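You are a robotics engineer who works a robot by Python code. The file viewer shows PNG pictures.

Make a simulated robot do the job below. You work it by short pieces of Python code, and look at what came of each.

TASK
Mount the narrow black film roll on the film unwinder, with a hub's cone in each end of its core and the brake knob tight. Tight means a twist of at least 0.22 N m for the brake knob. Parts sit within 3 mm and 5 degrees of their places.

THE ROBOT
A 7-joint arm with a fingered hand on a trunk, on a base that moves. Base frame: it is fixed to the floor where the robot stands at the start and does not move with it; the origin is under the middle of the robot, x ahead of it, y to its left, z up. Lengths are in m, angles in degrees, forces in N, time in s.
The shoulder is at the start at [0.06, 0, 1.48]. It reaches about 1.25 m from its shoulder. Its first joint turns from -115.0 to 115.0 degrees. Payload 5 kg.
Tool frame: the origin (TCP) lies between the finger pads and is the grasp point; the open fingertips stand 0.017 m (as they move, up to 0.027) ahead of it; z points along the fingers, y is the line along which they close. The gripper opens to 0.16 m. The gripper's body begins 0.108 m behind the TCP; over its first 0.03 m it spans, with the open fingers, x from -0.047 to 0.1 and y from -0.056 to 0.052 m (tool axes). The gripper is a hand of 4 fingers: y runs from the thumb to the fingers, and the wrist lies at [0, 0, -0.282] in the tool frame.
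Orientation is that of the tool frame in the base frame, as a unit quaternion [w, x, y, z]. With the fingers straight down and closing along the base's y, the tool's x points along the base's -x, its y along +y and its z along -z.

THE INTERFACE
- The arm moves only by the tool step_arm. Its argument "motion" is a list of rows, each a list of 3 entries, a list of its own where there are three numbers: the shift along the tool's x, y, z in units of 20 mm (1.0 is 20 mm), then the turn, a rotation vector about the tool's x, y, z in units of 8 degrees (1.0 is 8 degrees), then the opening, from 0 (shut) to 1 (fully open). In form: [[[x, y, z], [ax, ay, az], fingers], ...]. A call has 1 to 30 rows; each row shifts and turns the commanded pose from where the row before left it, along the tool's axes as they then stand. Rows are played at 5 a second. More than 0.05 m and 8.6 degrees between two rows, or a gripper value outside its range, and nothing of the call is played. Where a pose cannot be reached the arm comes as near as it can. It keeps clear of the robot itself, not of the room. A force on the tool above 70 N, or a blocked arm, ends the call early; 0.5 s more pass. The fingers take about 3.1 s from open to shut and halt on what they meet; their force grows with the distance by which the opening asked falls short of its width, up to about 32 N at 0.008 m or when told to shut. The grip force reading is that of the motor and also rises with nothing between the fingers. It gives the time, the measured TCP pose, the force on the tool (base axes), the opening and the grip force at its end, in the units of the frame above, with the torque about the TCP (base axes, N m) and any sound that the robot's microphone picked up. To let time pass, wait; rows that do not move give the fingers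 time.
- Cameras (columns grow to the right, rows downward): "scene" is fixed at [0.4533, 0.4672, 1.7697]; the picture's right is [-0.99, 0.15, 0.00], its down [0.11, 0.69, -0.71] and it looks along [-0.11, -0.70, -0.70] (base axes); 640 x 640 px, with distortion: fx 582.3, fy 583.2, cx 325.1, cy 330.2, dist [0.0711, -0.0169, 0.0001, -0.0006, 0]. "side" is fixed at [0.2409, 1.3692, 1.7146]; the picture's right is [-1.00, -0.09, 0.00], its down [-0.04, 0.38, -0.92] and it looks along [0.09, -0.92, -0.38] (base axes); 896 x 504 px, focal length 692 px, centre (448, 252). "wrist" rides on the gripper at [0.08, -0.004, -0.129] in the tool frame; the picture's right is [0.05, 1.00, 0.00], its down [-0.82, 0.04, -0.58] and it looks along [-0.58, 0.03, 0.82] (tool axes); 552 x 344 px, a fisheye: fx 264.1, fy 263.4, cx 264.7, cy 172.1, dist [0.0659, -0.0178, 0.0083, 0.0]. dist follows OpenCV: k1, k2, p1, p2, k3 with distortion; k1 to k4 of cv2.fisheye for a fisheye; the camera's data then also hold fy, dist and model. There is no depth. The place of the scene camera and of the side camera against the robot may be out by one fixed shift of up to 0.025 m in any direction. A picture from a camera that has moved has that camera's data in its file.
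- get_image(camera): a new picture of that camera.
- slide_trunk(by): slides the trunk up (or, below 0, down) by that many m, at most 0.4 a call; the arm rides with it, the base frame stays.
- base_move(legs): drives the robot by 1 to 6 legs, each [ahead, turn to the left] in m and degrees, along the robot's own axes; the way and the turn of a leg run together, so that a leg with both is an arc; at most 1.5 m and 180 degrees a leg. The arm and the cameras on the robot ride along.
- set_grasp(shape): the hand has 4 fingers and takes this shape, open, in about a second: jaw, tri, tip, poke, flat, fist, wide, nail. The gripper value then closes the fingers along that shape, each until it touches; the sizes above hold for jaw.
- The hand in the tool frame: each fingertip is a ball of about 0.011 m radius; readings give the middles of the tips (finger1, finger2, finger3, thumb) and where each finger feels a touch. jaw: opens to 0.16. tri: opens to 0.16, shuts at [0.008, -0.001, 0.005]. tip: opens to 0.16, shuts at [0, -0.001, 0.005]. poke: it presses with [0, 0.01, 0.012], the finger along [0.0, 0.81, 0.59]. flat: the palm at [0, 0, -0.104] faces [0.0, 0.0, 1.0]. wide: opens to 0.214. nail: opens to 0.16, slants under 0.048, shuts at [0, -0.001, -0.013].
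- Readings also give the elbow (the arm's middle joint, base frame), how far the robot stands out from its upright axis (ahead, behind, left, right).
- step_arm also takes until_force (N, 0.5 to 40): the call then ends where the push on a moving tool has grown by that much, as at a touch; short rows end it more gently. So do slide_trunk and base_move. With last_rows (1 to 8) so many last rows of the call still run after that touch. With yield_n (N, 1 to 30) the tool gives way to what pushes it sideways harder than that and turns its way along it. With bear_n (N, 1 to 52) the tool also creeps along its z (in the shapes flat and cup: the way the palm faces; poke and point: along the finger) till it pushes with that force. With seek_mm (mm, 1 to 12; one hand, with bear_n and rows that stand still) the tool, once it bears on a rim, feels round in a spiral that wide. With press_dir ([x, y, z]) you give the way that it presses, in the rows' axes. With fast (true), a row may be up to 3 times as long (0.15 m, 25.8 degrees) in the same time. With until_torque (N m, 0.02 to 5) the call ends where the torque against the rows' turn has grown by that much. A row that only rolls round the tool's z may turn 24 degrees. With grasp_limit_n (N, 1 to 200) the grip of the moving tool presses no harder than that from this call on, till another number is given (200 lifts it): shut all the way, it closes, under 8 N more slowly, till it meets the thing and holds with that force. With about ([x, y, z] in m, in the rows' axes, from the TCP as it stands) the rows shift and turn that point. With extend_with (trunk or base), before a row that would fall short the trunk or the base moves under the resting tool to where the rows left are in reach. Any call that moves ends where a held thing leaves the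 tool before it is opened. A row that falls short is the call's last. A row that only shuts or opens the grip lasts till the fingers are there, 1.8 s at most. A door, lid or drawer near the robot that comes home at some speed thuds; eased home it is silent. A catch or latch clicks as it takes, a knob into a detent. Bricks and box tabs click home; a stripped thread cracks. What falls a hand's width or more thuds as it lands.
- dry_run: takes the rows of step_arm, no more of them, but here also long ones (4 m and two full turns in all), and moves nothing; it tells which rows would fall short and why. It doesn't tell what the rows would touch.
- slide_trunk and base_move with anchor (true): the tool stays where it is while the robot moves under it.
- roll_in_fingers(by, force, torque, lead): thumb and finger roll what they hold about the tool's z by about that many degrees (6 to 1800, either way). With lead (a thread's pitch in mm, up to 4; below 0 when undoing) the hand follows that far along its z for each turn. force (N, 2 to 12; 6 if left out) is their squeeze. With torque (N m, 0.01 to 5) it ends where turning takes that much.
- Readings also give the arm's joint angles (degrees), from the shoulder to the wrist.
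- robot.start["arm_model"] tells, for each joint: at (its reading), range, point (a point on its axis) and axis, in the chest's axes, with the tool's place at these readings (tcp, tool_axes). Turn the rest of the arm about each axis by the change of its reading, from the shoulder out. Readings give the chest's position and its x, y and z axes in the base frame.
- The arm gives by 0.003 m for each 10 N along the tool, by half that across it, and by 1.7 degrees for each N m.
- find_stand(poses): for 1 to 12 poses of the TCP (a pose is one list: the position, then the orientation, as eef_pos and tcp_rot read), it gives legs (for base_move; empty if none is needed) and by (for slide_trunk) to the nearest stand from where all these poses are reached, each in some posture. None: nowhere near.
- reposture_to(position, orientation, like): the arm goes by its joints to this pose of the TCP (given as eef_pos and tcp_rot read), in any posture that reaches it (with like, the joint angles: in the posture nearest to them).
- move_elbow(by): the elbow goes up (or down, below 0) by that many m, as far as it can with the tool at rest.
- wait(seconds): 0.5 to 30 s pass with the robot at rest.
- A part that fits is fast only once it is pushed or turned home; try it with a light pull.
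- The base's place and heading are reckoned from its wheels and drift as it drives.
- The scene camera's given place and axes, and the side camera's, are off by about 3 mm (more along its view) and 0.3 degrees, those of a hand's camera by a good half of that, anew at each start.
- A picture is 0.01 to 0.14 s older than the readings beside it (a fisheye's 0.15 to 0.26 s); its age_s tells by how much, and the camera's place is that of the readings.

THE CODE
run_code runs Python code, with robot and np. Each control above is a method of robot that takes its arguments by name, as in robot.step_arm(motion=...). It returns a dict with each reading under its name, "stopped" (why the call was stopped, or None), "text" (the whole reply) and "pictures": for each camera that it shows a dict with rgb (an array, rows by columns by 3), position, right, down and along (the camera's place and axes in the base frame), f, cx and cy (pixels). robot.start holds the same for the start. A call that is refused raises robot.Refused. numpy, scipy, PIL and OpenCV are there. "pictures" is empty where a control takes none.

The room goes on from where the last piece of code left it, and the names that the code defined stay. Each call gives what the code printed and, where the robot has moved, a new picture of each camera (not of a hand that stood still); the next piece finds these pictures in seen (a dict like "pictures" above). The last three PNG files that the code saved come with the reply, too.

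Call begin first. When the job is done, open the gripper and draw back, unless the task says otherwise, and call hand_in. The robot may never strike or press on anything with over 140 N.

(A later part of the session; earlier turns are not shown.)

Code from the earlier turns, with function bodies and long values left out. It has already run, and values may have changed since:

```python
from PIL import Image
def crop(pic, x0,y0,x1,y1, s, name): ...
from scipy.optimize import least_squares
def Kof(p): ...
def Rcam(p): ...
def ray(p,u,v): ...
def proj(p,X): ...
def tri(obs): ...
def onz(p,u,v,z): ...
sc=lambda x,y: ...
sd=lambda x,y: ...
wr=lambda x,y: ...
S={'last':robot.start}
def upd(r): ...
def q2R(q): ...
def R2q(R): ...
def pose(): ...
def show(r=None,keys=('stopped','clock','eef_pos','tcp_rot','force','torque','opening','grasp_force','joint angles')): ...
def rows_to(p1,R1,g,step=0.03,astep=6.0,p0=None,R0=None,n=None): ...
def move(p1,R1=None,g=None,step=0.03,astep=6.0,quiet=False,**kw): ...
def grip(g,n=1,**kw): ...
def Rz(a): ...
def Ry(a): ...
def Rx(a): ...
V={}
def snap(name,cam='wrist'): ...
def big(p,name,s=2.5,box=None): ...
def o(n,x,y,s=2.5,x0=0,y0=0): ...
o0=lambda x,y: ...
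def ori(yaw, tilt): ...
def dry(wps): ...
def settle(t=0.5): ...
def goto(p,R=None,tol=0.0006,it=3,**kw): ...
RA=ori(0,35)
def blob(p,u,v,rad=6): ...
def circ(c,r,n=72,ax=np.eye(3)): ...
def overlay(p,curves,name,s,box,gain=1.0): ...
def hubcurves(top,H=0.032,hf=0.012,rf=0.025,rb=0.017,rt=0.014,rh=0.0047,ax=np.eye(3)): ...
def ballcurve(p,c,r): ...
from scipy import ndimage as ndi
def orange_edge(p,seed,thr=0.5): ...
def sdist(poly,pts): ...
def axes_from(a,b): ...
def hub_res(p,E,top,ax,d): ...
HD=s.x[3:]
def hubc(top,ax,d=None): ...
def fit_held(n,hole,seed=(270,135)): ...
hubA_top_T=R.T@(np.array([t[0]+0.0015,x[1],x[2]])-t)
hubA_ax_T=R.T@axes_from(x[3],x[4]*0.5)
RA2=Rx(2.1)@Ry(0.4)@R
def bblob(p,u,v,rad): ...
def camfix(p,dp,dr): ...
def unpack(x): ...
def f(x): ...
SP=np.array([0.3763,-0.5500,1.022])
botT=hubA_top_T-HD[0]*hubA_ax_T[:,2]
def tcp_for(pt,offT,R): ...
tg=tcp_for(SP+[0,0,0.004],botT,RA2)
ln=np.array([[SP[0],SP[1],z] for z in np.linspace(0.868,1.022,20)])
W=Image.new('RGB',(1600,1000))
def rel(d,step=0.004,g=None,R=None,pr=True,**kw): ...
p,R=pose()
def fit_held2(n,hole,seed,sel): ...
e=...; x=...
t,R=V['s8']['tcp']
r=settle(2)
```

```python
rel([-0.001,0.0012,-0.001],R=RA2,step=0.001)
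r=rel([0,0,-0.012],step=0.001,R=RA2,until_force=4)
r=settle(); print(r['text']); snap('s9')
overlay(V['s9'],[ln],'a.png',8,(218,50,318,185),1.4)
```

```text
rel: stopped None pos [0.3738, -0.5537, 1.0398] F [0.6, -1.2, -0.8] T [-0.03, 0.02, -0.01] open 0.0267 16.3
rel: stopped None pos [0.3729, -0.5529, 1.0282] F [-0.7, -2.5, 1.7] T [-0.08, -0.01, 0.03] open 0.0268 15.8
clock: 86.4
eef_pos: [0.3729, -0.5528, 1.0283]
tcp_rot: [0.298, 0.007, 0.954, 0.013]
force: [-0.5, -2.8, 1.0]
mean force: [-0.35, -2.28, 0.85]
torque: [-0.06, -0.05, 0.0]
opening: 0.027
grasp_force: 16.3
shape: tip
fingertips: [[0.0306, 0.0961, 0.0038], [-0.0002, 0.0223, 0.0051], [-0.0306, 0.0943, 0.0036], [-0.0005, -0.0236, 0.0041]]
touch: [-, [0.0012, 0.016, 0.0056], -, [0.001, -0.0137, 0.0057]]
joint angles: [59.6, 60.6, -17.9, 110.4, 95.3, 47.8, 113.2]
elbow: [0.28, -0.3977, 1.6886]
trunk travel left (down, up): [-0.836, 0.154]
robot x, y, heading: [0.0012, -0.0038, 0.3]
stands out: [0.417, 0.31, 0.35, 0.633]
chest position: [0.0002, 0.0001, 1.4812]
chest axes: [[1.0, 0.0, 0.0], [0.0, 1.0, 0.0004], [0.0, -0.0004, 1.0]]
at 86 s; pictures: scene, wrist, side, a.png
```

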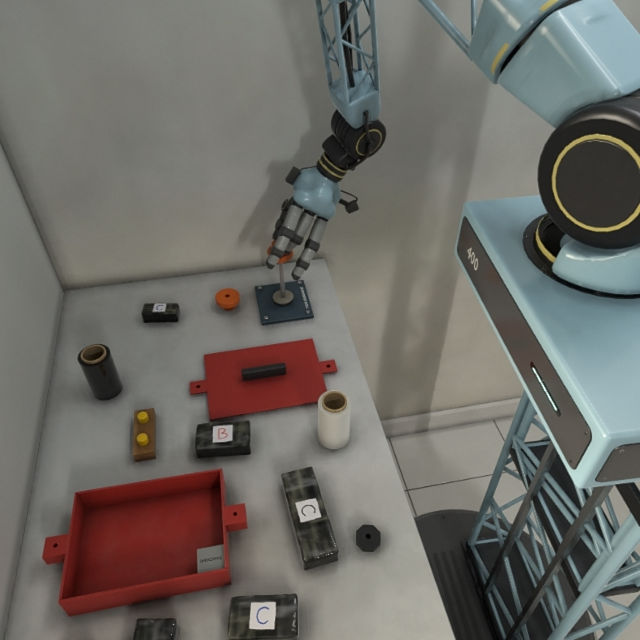

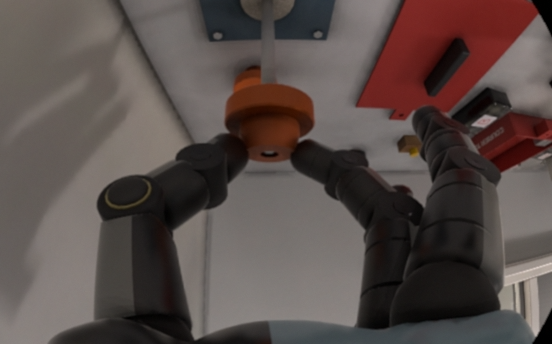

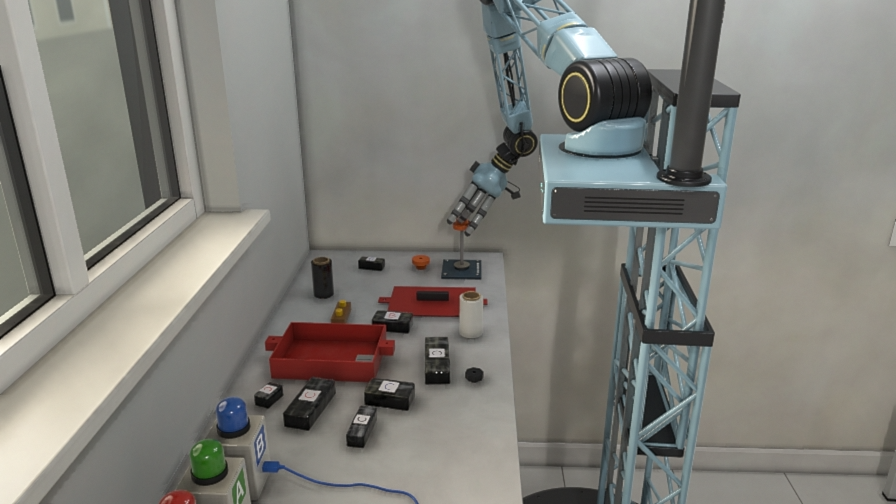

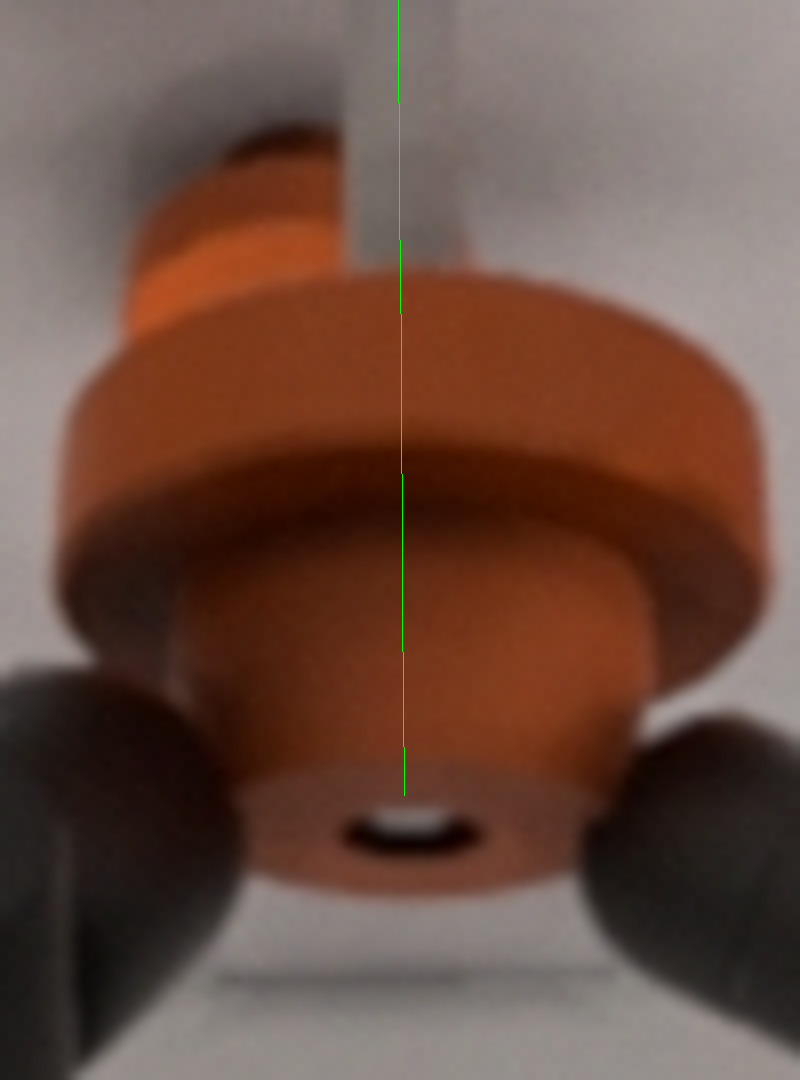

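```python
def mf(n=3):
    r=upd(robot.step_arm(motion=[[[0,0,0],[0,0,0],float(S['g'])]]*n)); return np.array(r.get('mean force',r['force']))
F=np.array([-0.35,-2.28,0.85])
for i in range(16):
    p,R=pose()
    c=np.clip(F[:2]*0.0003,-0.0008,0.0008)
    dz=-min(0.012,max(0.004,p[2]-0.905))
    r=rel([c[0],c[1],dz],step=0.003 if dz<-0.005 else 0.001,R=RA2,until_force=5,pr=False)
    st=r['stopped']; F=mf(); r=S['last']
    print(i,st,r['eef_pos'],F,r['opening'],r['grasp_force'])
    if st and (r['eef_pos'][2]<0.906 or F[2]>3) or r['opening']<0.022 or r['eef_pos'][2]<0.897: break
snap('s10'); overlay(V['s10'],[],'a.png',6,(180,40,360,200),1.5)
```

```text
0 None [0.3722, -0.5533, 1.017] [-3.21 -1.73  2.09] 0.0273 16.3
1 None [0.3728, -0.5538, 1.0053] [-2.88  0.26  1.05] 0.0274 15.3
2 None [0.3731, -0.5538, 0.9903] [-0.46  0.45 -0.43] 0.0274 15.7
3 None [0.3709, -0.5544, 0.9794] [-0.29  0.41 -0.32] 0.0268 16.4
4 None [0.371, -0.553, 0.9666] [ 0.43  0.55 -0.69] 0.0267 16.1
5 None [0.3734, -0.555, 0.955] [-1.48 -0.12  0.16] 0.0267 16.3
6 None [0.3733, -0.5543, 0.9431] [-0.3   1.72 -0.52] 0.0267 16.4
7 None [0.3718, -0.5547, 0.9304] [-0.46 -1.28  0.2 ] 0.0265 15.5
8 None [0.3724, -0.5543, 0.9181] [-0.56  0.82 -0.07] 0.0266 15.6
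9 stopped in row 5: the force on the tool changed by as much as was asked; the commanded pose now lies on the row's line, as far along as the tool got [0.3725, -0.5547, 0.9096] [0.18 0.44 2.3 ] 0.0269 16.5
10 stopped in row 5: the force on the tool changed by as much as was asked; the commanded pose now lies on the row's line, as far along as the tool got [0.3725, -0.5545, 0.9095] [0.2  0.03 3.14] 0.0269 15.8
at 110 s; pictures: scene, wrist, side, a.png
```

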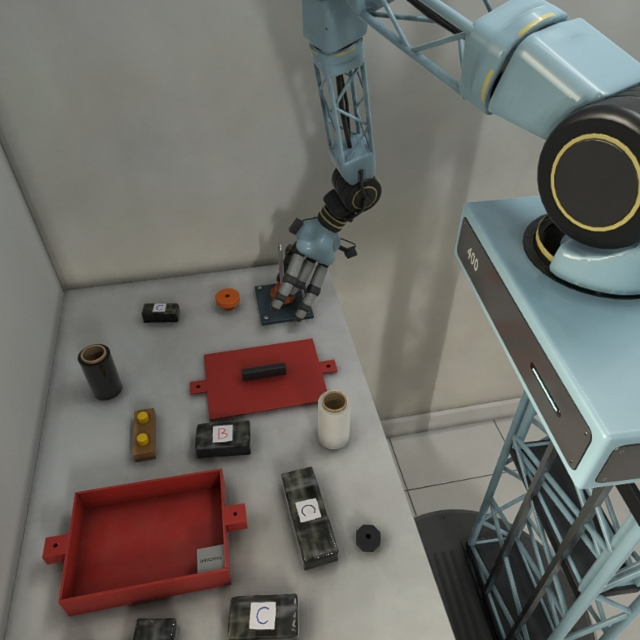

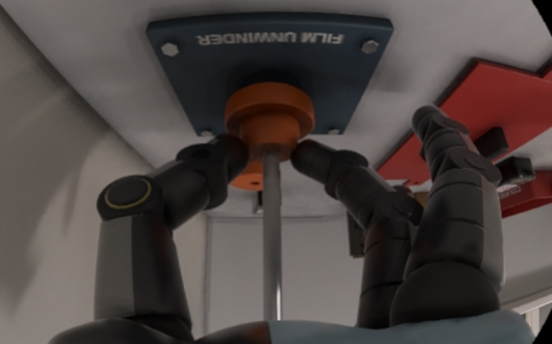

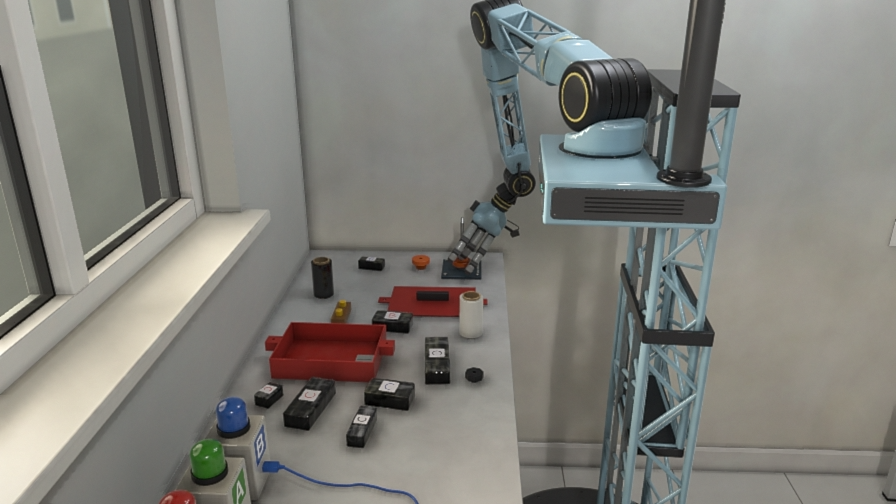

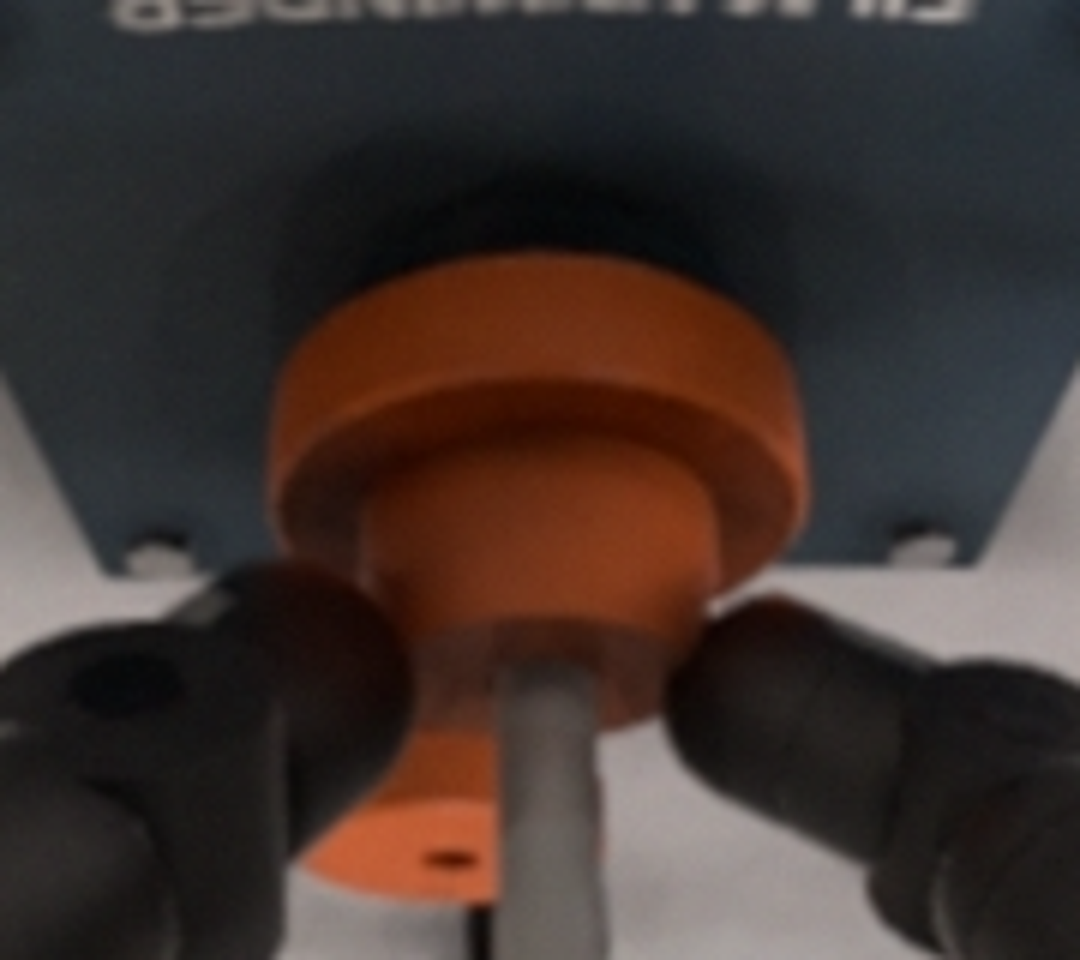

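```python
r=grip(0.45,2); print(r['force'],r['opening']); snap('s11')
p,R=pose()
r=rel(-0.07*RA2[:,2],step=0.01,R=RA2,until_force=6); settle(); snap('s12')
r=rel([0,0,0.13],step=0.02,R=RA2); settle()
snap('sd1','side'); snap('sc1','scene')
hc=hubc(np.array([0.376,-0.550,0.905]),np.eye(3))
overlay(V['s11'],hc,'a.png',6,(180,40,360,200),1.5)
overlay(V['s12'],hc,'b.png',6,(180,40,360,200),1.5)
big(V['sd1'],'c.png',8,(400,195,520,295))
```

```text
[0.5, 1.0, 0.6] 0.0712
rel: stopped None pos [0.3313, -0.5573, 0.9663] F [0.8, 0.2, 0.0] T [0.0, 0.0, -0.01] open 0.0712 0.0
rel: stopped None pos [0.331, -0.5561, 1.0964] F [0.4, 0.6, -0.2] T [-0.02, -0.01, 0.0] open 0.0713 0.0
at 118 s; pictures: scene, wrist, side, a.png, b.png, c.png
```

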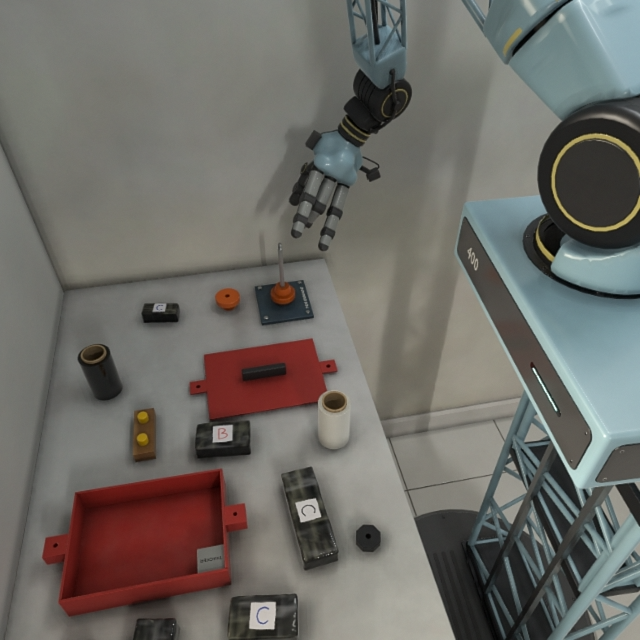

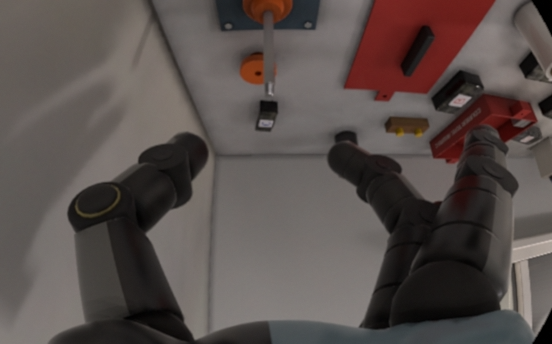

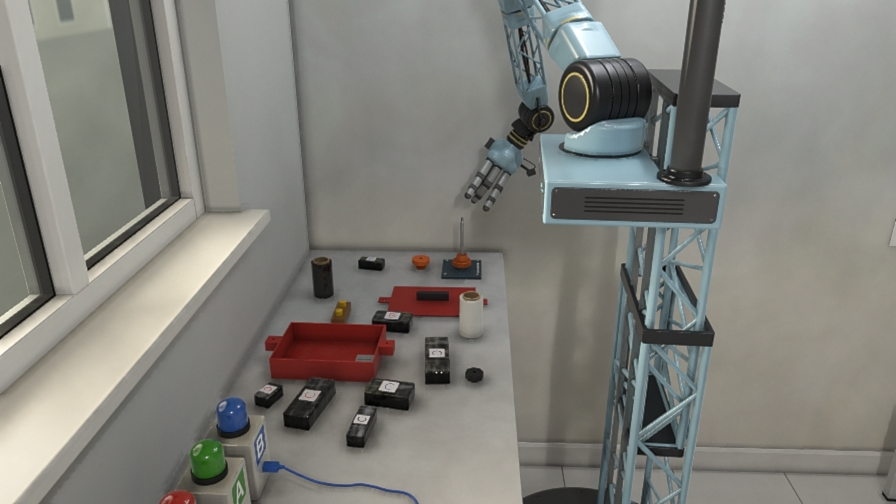

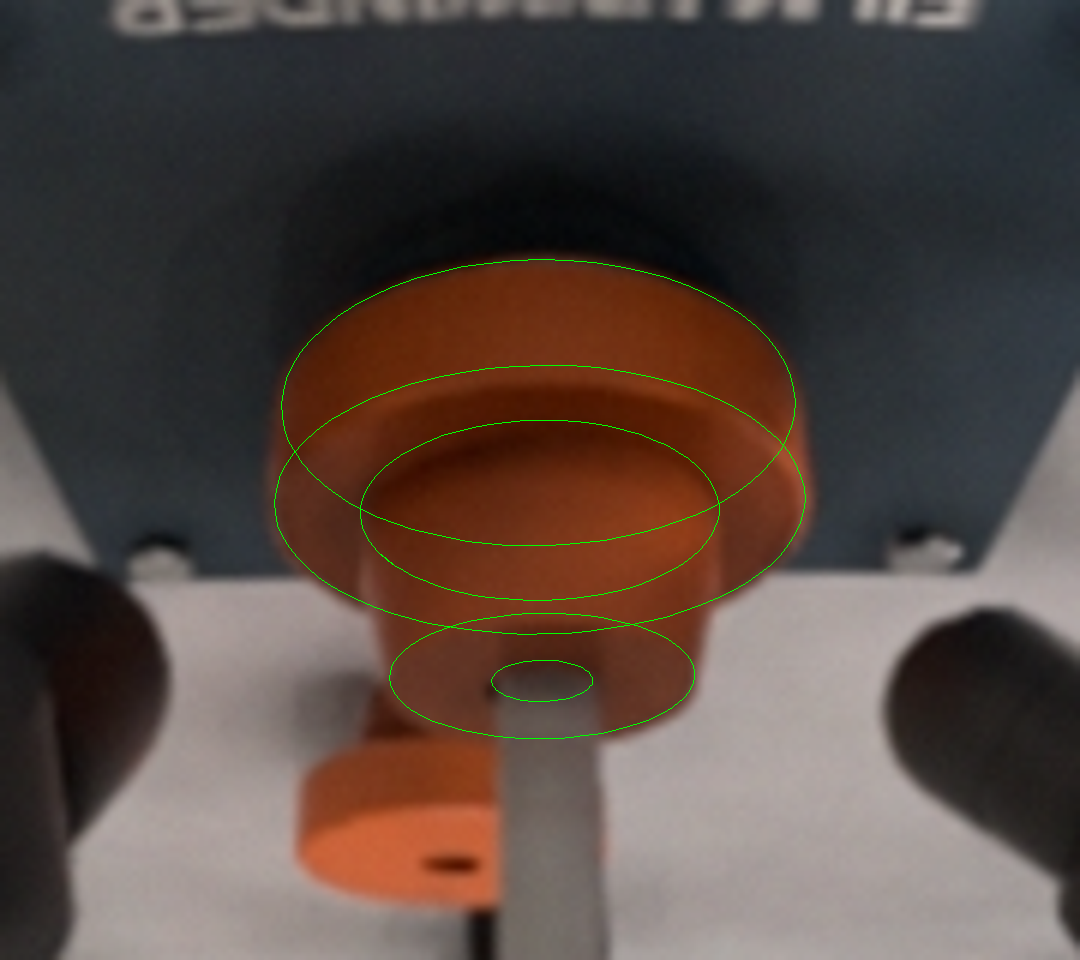

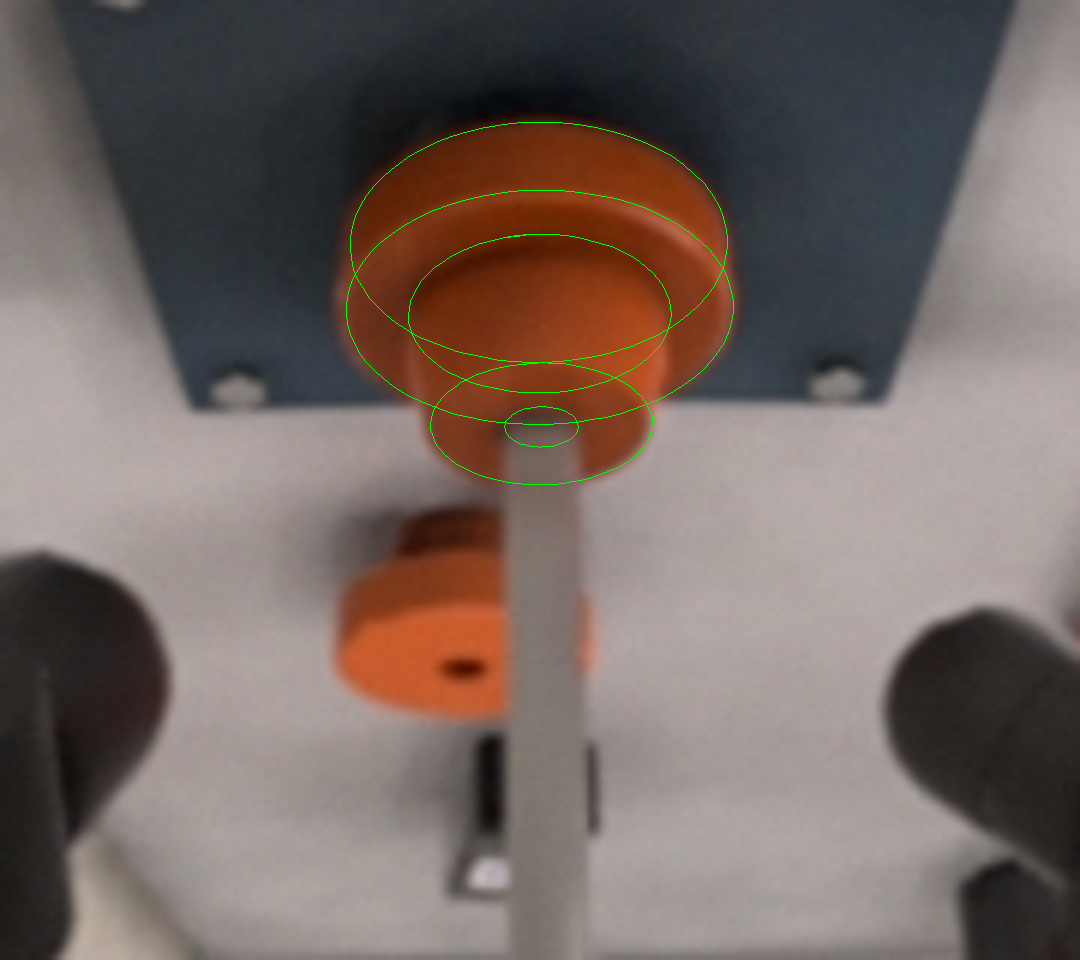

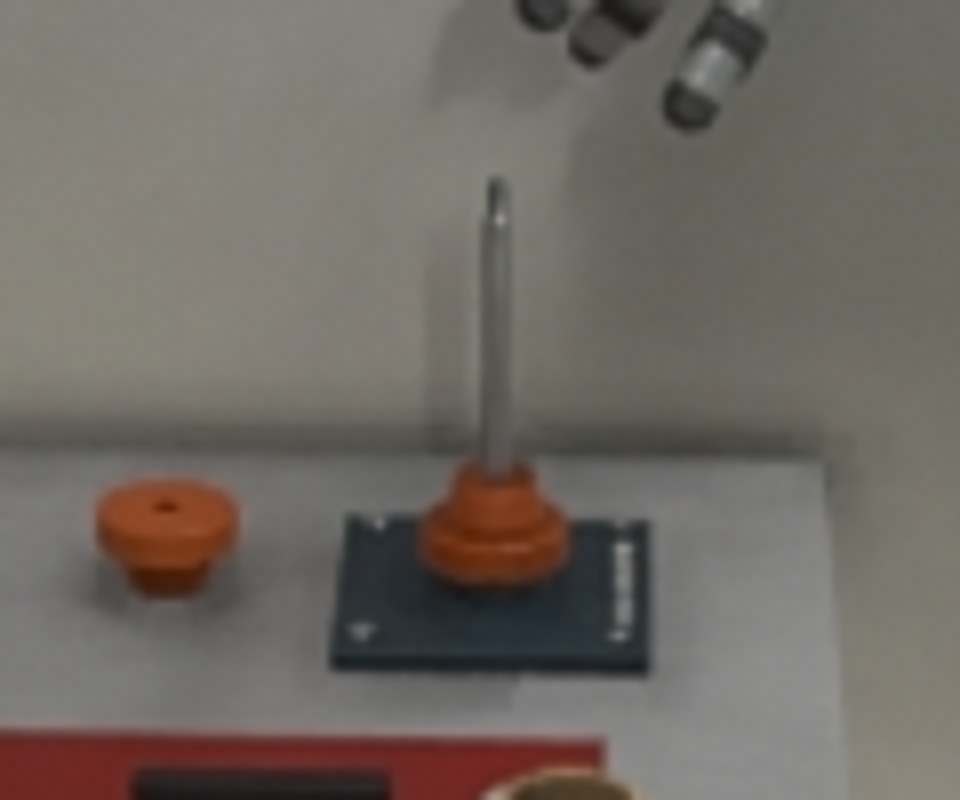

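```python
goto([0.36,-0.50,1.13],RA,it=1)
upd(robot.set_grasp(shape='jaw')); S['g']=0.7
RR=ori(25,0)
dry([([0.72,-0.36,1.10],RR),([0.752,-0.34,0.93],RR),([0.752,-0.34,1.13],RR),([0.376,-0.55,1.13],RR),([0.376,-0.55,0.97],RR)])
goto([0.66,-0.38,1.10],RR,it=1); snap('r1')
goto([0.752,-0.34,1.02],RR,step=0.02,it=1); snap('r2')
big(V['r1'],'a.png'); big(V['r2'],'b.png')
```

```text
goto [ 0.3616 -0.4984  1.1308] err [1.6 1.6 0.8] n 0 F [0.34, 0.4, 0.25] J [57.6, 46.9, -19.5, 123.5, 94.0, 46.8, 111.3]
12 would fall short: row 4, 5, 6, 7 (row 4: joint 7 at its end (1 is at the shoulder); short by 0.02 m and 0.0 degrees; another posture of the arm reaches the last pose; with extend_with the robot looks for a place from which the rows are in reach)
fingertips at the last pose, as now bent (base frame): [[0.309, -0.481, 0.964], [0.338, -0.471, 0.963], [0.364, -0.457, 0.964], [0.412, -0.632, 0.964]]
goto [ 0.6613 -0.3808  1.102 ] err [ 1.3 -0.8  2. ] n 0 F [0.53, 0.51, 0.35] J [3.2, 63.0, -43.2, 94.1, 56.4, 47.3, 172.7]
goto [ 0.7319 -0.3474  1.0378] err [-20.1  -7.4  17.8] n 0 F [0.2, -0.01, -0.03] J [-11.7, 91.4, -73.8, 84.0, 90.1, 73.8, 172.3]
at 129 s; pictures: scene, wrist, side, a.png, b.png
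```

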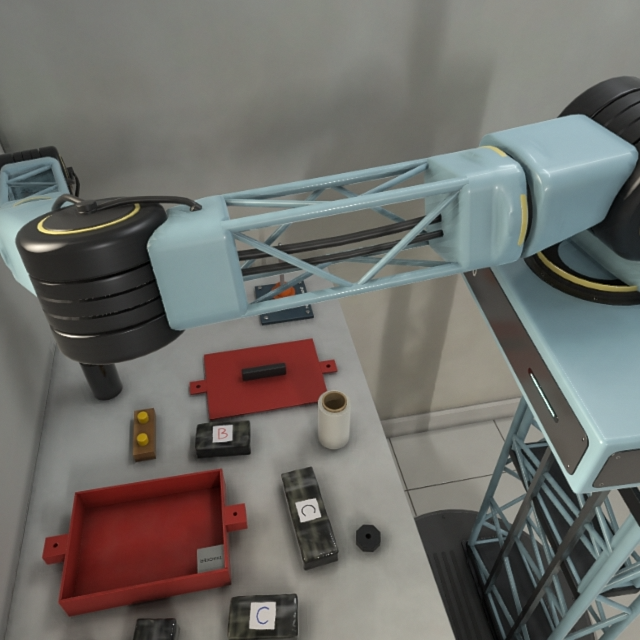

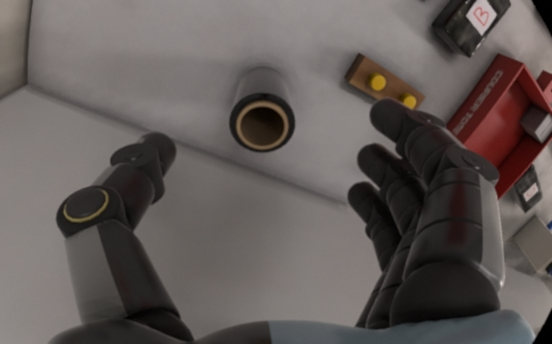

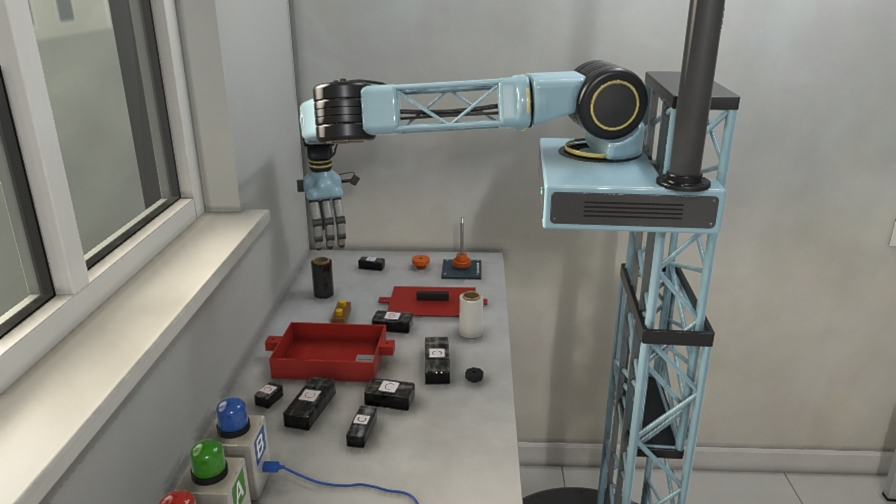

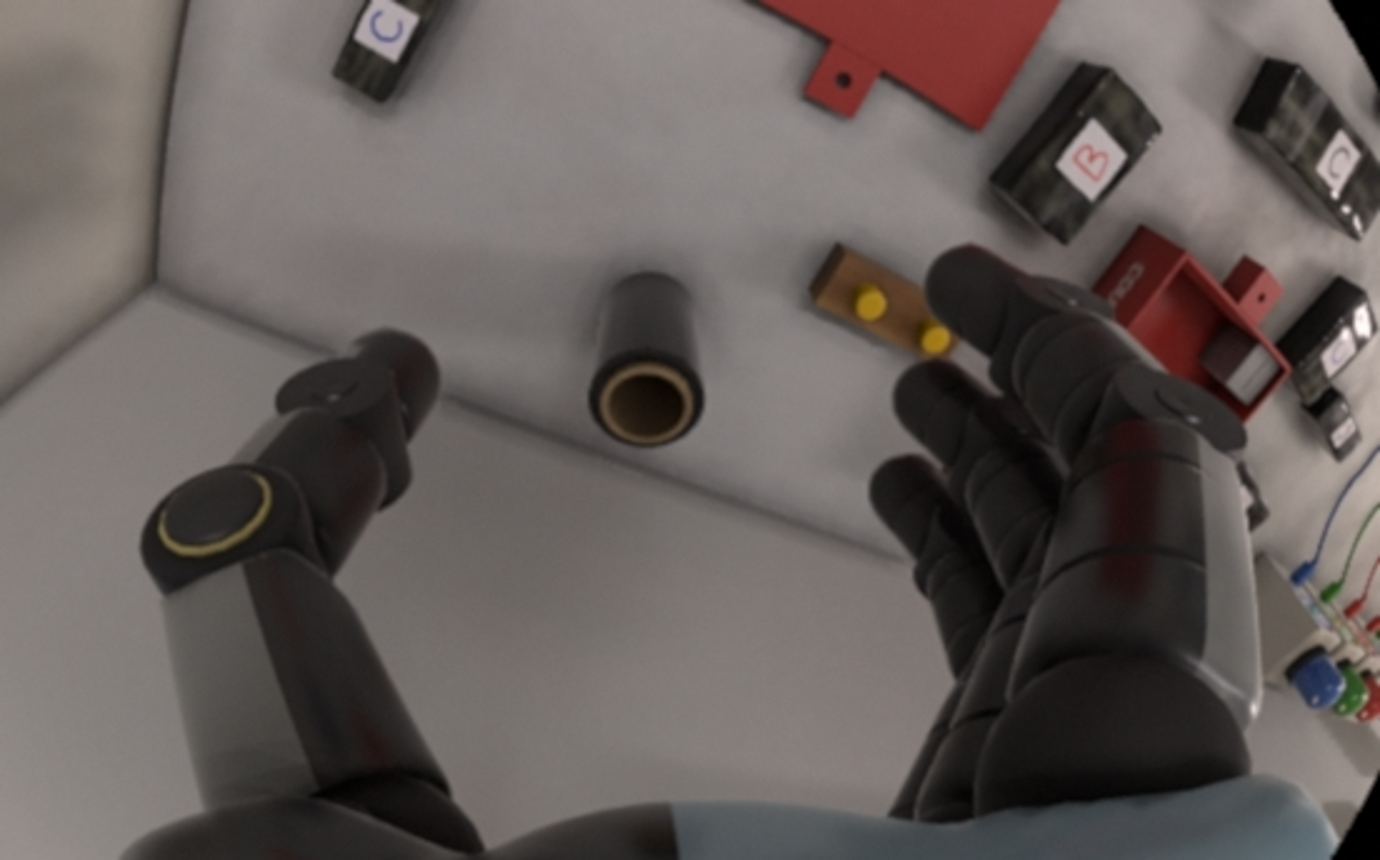

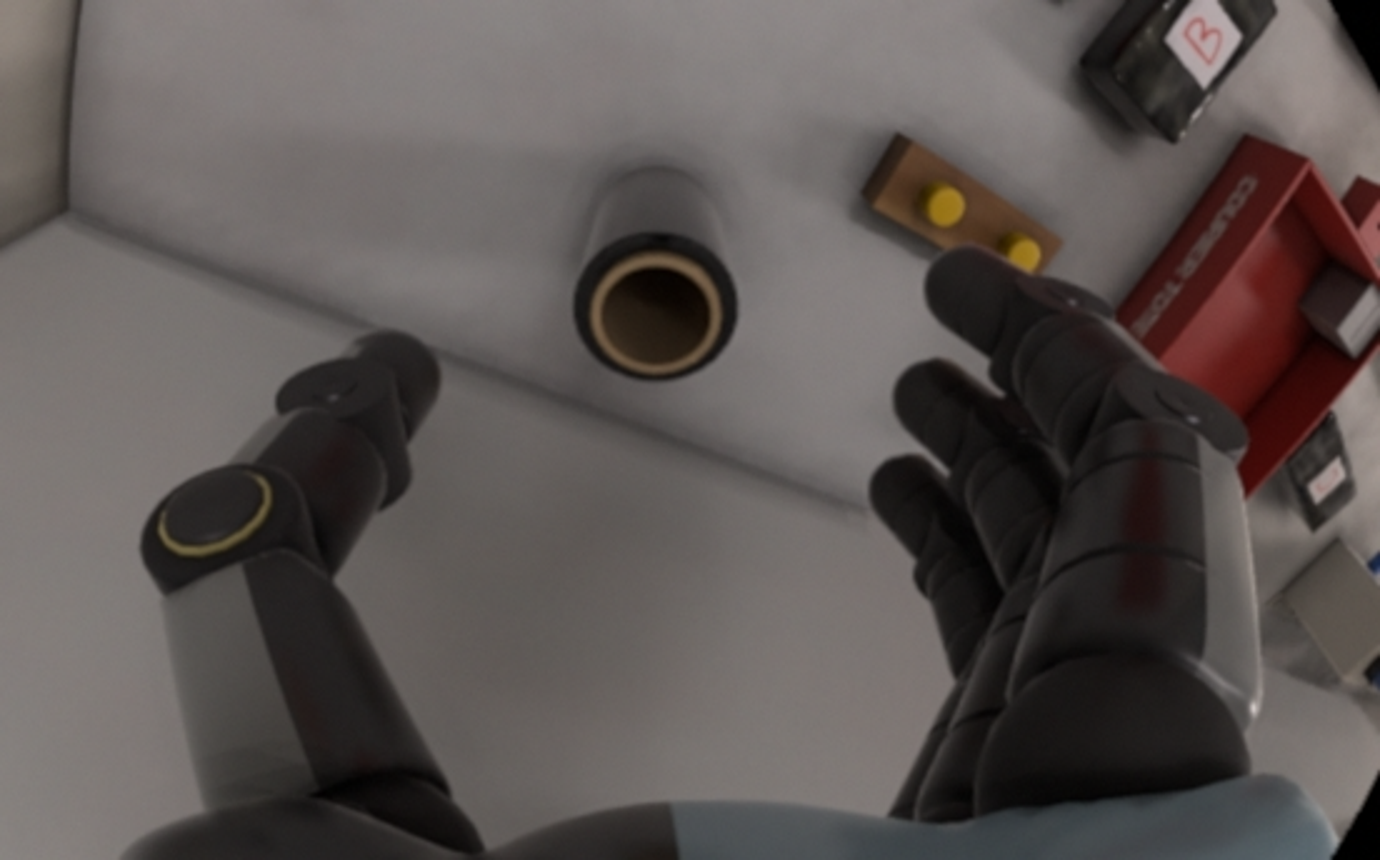

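```python
print(S['last']['text'])
RR=ori(90,0)
p,R=pose()
move([0.71,-0.35,1.09],ori(45,0),step=0.02); show()
move([0.71,-0.35,1.09],RR); show(); print(S['last']['elbow'])
r=upd(robot.move_elbow(by=0.25)); print(r['text'])
dry([([0.752,-0.34,1.02],RR),([0.752,-0.34,0.93],RR),([0.752,-0.34,1.13],RR),([0.376,-0.55,1.13],ori(30,0)),([0.376,-0.55,0.97],ori(30,0))])
```

```text
clock: 129.2
eef_pos: [0.7319, -0.3474, 1.0378]
tcp_rot: [0.002, -0.218, 0.976, 0.001]
force: [0.1, 0.2, 0.6]
mean force: [0.2, -0.01, -0.03]
torque: [-0.01, 0.01, -0.02]
opening: 0.1125
grasp_force: 0.0
shape: jaw
fingertips: [[0.03, 0.0674, 0.0067], [-0.0004, 0.0659, 0.0061], [-0.031, 0.0671, 0.0066], [-0.0004, -0.0686, 0.0056]]
joint angles: [-11.7, 91.4, -73.8, 84.0, 90.1, 73.8, 172.3]
elbow: [0.5597, 0.0607, 1.4494]
trunk travel left (down, up): [-0.827, 0.163]
robot x, y, heading: [0.0012, -0.0038, 0.3]
stands out: [0.787, 0.31, 0.35, 0.442]
chest position: [0.0006, -0.0008, 1.4725]
chest axes: [[1.0, 0.0, -0.0001], [0.0, 1.0, 0.0], [0.0001, 0.0, 1.0]]
move: stopped None pos [ 0.7109 -0.3507  1.09  ] err mm [ 0.9 -0.7  0. ] ang 0.18 F [0.2, 0.5, -0.1]
{'stopped': None, 'clock': 130.5, 'eef_pos': [0.7109, -0.3507, 1.09], 'tcp_rot': [-0.001, -0.384, 0.924, 0.0], 'force': [0.2, 0.5, -0.1], 'torque': [0.02, 0.06, 0.0], 'opening': 0.1125, 'grasp_force': 0.1, 'joint angles': [-12.8, 87.5, -75.1, 88.6, 86.9, 75.2, 149.9]}
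move: stopped None pos [ 0.7102 -0.3488  1.09  ] err mm [0.2 1.2 0. ] ang 0.26 F [-0.1, 0.6, 0.1]
{'stopped': None, 'clock': 132.5, 'eef_pos': [0.7102, -0.3488, 1.09], 'tcp_rot': [0.002, -0.707, 0.707, -0.001], 'force': [-0.1, 0.6, 0.1], 'torque': [0.01, -0.03, 0.02], 'opening': 0.1125, 'grasp_force': 0.1, 'joint angles': [-13.0, 86.5, -74.6, 89.4, 86.4, 74.6, 104.7]}
[0.5542, 0.0693, 1.4925]
clock: 135.4
eef_pos: [0.7105, -0.349, 1.0895]
tcp_rot: [0.001, -0.705, 0.709, -0.002]
force: [-0.7, 0.3, 0.1]
torque: [0.02, 0.0, 0.01]
opening: 0.1125
grasp_force: 0.0
shape: jaw
fingertips: [[0.03, 0.0674, 0.0067], [-0.0004, 0.0659, 0.0061], [-0.031, 0.0671, 0.0066], [0.0003, -0.0677, 0.0049]]
joint angles: [19.6, 55.9, -12.7, 89.4, 17.7, 36.5, 139.2]
elbow: [0.4692, -0.1558, 1.7157]
out of reach, approached as far as the arm can: row 1
trunk travel left (down, up): [-0.827, 0.163]
robot x, y, heading: [0.0012, -0.0038, 0.3]
stands out: [0.807, 0.31, 0.35, 0.455]
chest position: [0.0002, -0.001, 1.4708]
chest axes: [[1.0, 0.0001, 0.0], [-0.0001, 1.0, 0.0005], [0.0, -0.0005, 1.0]]
9 every row is in reach
fingertips at the last pose, as now bent (base frame): [[0.317, -0.507, 0.964], [0.343, -0.493, 0.965], [0.369, -0.477, 0.965], [0.411, -0.609, 0.966]]
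at 135 s; pictures: scene, wrist, side
```

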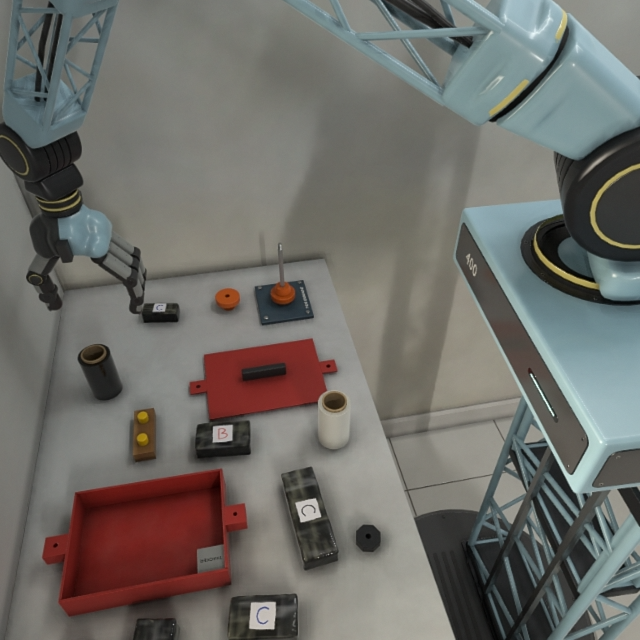

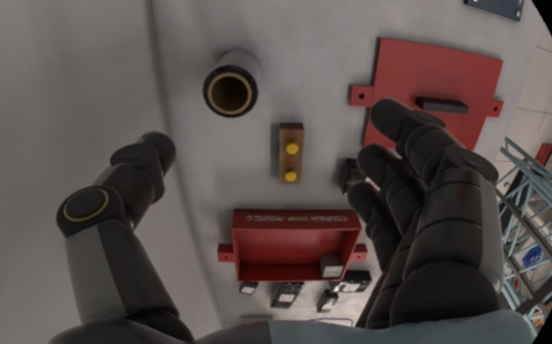

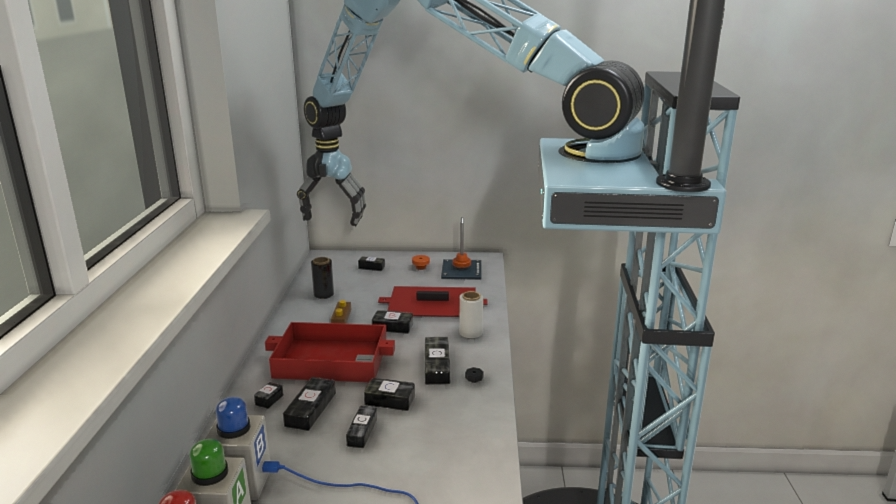

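```python
settle(); snap('r3')
def tanfit(p,seed,rad):
    # fit circle to the core's light ring
    im=p['rgb'].astype(float); v=im[...,0]-im[...,2]+0.3*im[...,0]
    u0,v0=seed
    for _ in range(3):
        pts=[]
        for a in np.linspace(0,2*np.pi,48,endpoint=False):
            s=np.linspace(rad*0.7,rad*1.3,40); xs=u0+s*np.cos(a); ys=v0+s*np.sin(a)
            w=ndi.map_coordinates(v,[ys,xs],order=1); k=np.argmax(ndi.gaussian_filter1d(w,1.5)); pts.append((xs[k],ys[k]))
        pts=np.array(pts); u0,v0=pts.mean(0)
    return pts
rings={'r1':tanfit(V['r1'],(258,160.5),16),'r2':tanfit(V['r2'],(262,125),24),'r3':tanfit(V['r3'],(229,94),19)}
def f(x): return np.concatenate([sdist(proj(V[n],circ(x[:3],x[3])),rings[n]) for n in rings])
s=least_squares(f,[0.752,-0.34,0.955,0.02],x_scale=0.001,loss='soft_l1',f_scale=0.5); print(s.x,np.sqrt(np.mean(s.fun**2))); XR=s.x[:3]
def rollc(top,r=0.0285,H=0.104,ax=np.eye(3)):
    return [circ(top,0.019,ax=ax),circ(top-0.002*ax[:,2],r,ax=ax),circ(top-H*ax[:,2],r,ax=ax)]
overlay(V['r2'],rollc(XR),'a.png',8,(200,50,330,170),1.3)
print('wall foot',onz(V['r3'],158,60,0.85),onz(V['r3'],176,150,0.85),onz(V['r3'],205,265,0.85),onz(*o('r2',70,212),0.85),onz(*o('r2',850,512),0.85))
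o_,d_=ray(V['sd1'],269,213)
for xx in (0.76,0.8,0.83,0.86): print('sill end if x=',xx,o_+d_*(xx-o_[0])/d_[0])
o_,d_=ray(V['sd1'],5,480)
for xx in (0.74,0.76,0.8,0.83): print('sill edge if x=',xx,o_+d_*(xx-o_[0])/d_[0])
```

```text
[ 0.7468 -0.3429  0.9644  0.0201] 0.5823356604175614
wall foot [ 0.8638 -0.355   0.85  ] [ 0.8533 -0.2053  0.85  ] [0.8359 0.1174 0.85  ] [ 0.8845 -0.6719  0.85  ] [ 0.8606 -0.1409  0.85  ]
sill end if x= 0.76 [ 0.76   -0.0037  1.2203]
sill end if x= 0.8 [ 0.8    -0.1094  1.1822]
sill end if x= 0.83 [ 0.83   -0.1888  1.1536]
sill end if x= 0.86 [ 0.86   -0.2681  1.1251]
sill edge if x= 0.74 [0.74   0.8548 1.2336]
sill edge if x= 0.76 [0.76   0.8342 1.2144]
sill edge if x= 0.8 [0.8    0.793  1.1758]
sill edge if x= 0.83 [0.83   0.762  1.1469]
at 136 s; pictures: scene, wrist, side, a.png
```

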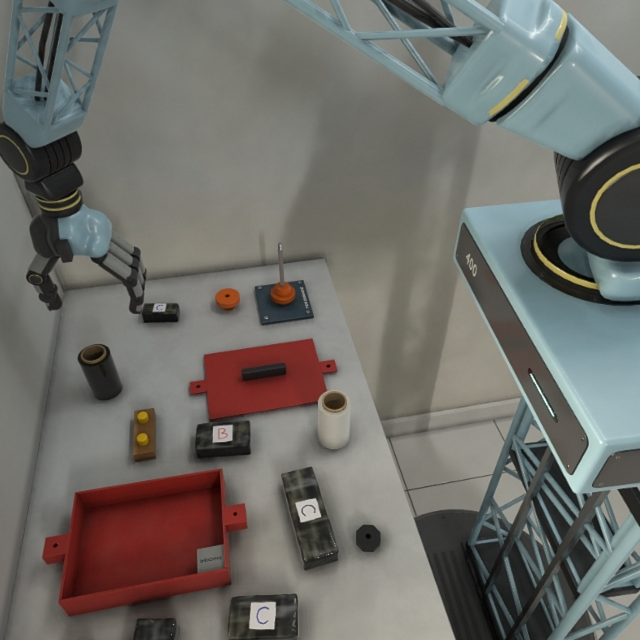

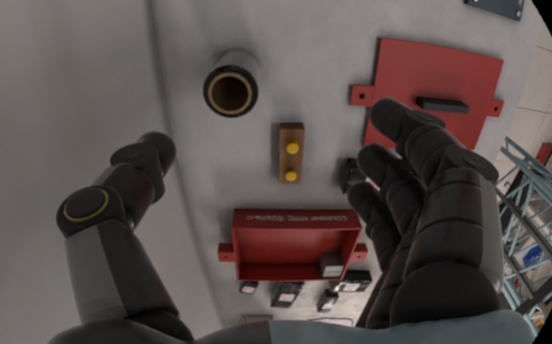

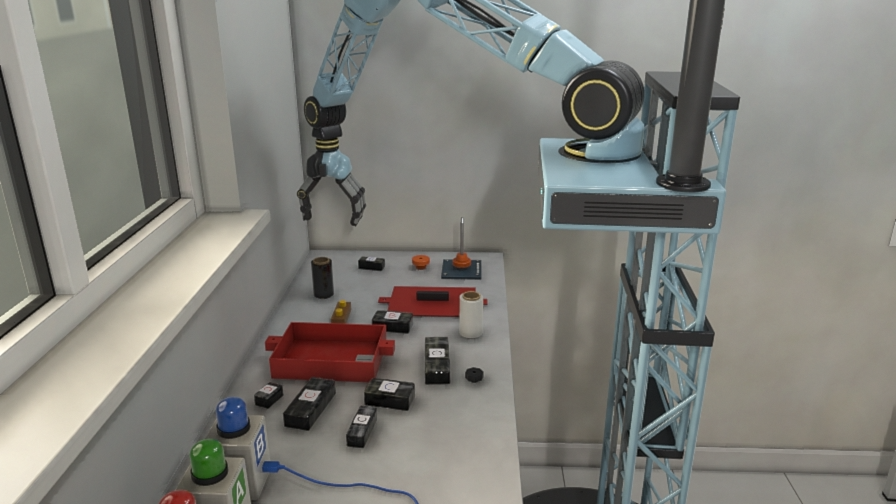

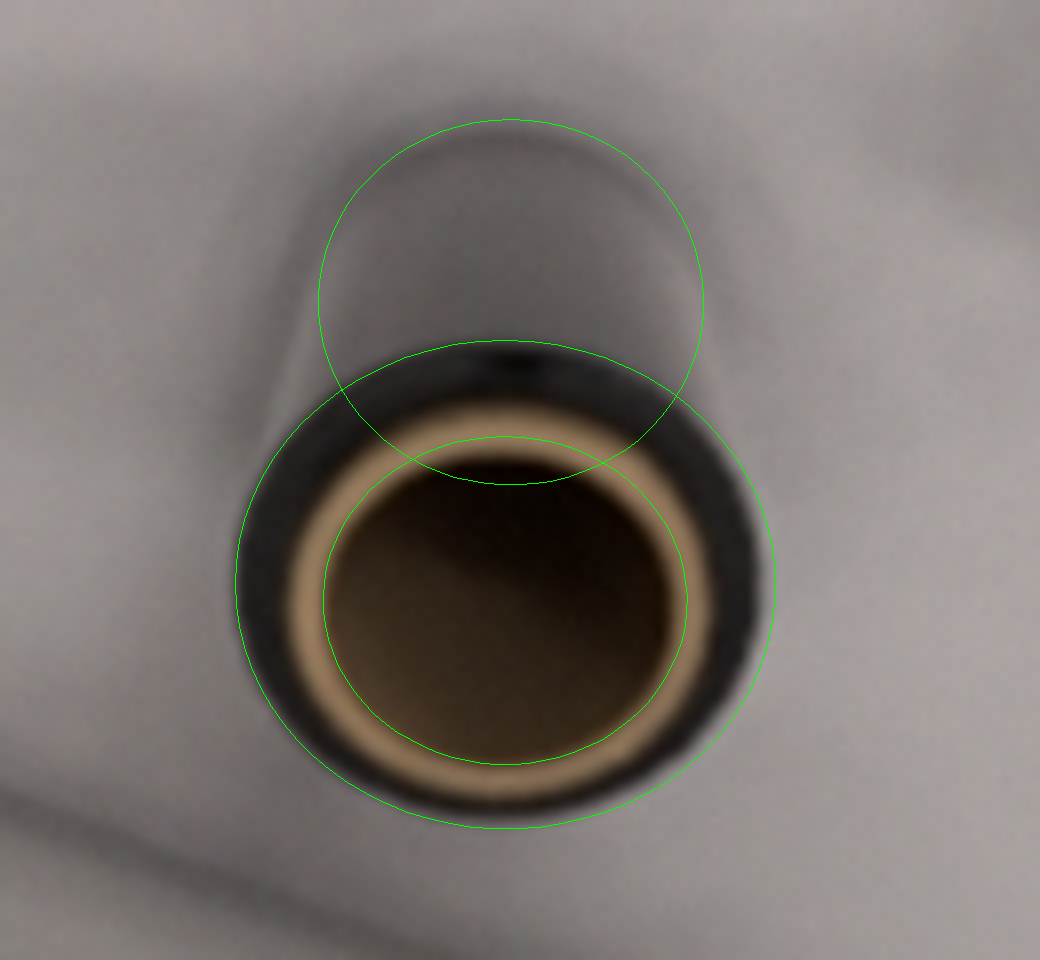

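```python
ob=[(V[n],*rings[n].mean(0)) for n in rings]+[o('w2',863,739),o('w3',866,660),o0(643,862)]
XR,e=tri(ob); print(XR,e)
W=Image.new('RGB',(1500,1000))
for i,n in enumerate(['w2','w3','a1','a2','r1','r3']):
    c=proj(V[n],XR-[0,0,0.05]); h=35 if n[0]=='w' else 62; b=(int(c[0])-h,int(c[1])-h,int(c[0])+h,int(c[1])+h)
    W.paste(overlay(V[n],rollc(XR,H=XR[2]-0.851),None,250/h,b,1.5),(500*(i%3),500*(i//3)))
W.save('a.png')
```

```text
[ 0.7491 -0.3408  0.9558] [0.0008, 0.0017, 0.0016, 0.0015, 0.0007, 0.0005]
at 136 s; pictures: a.png
```

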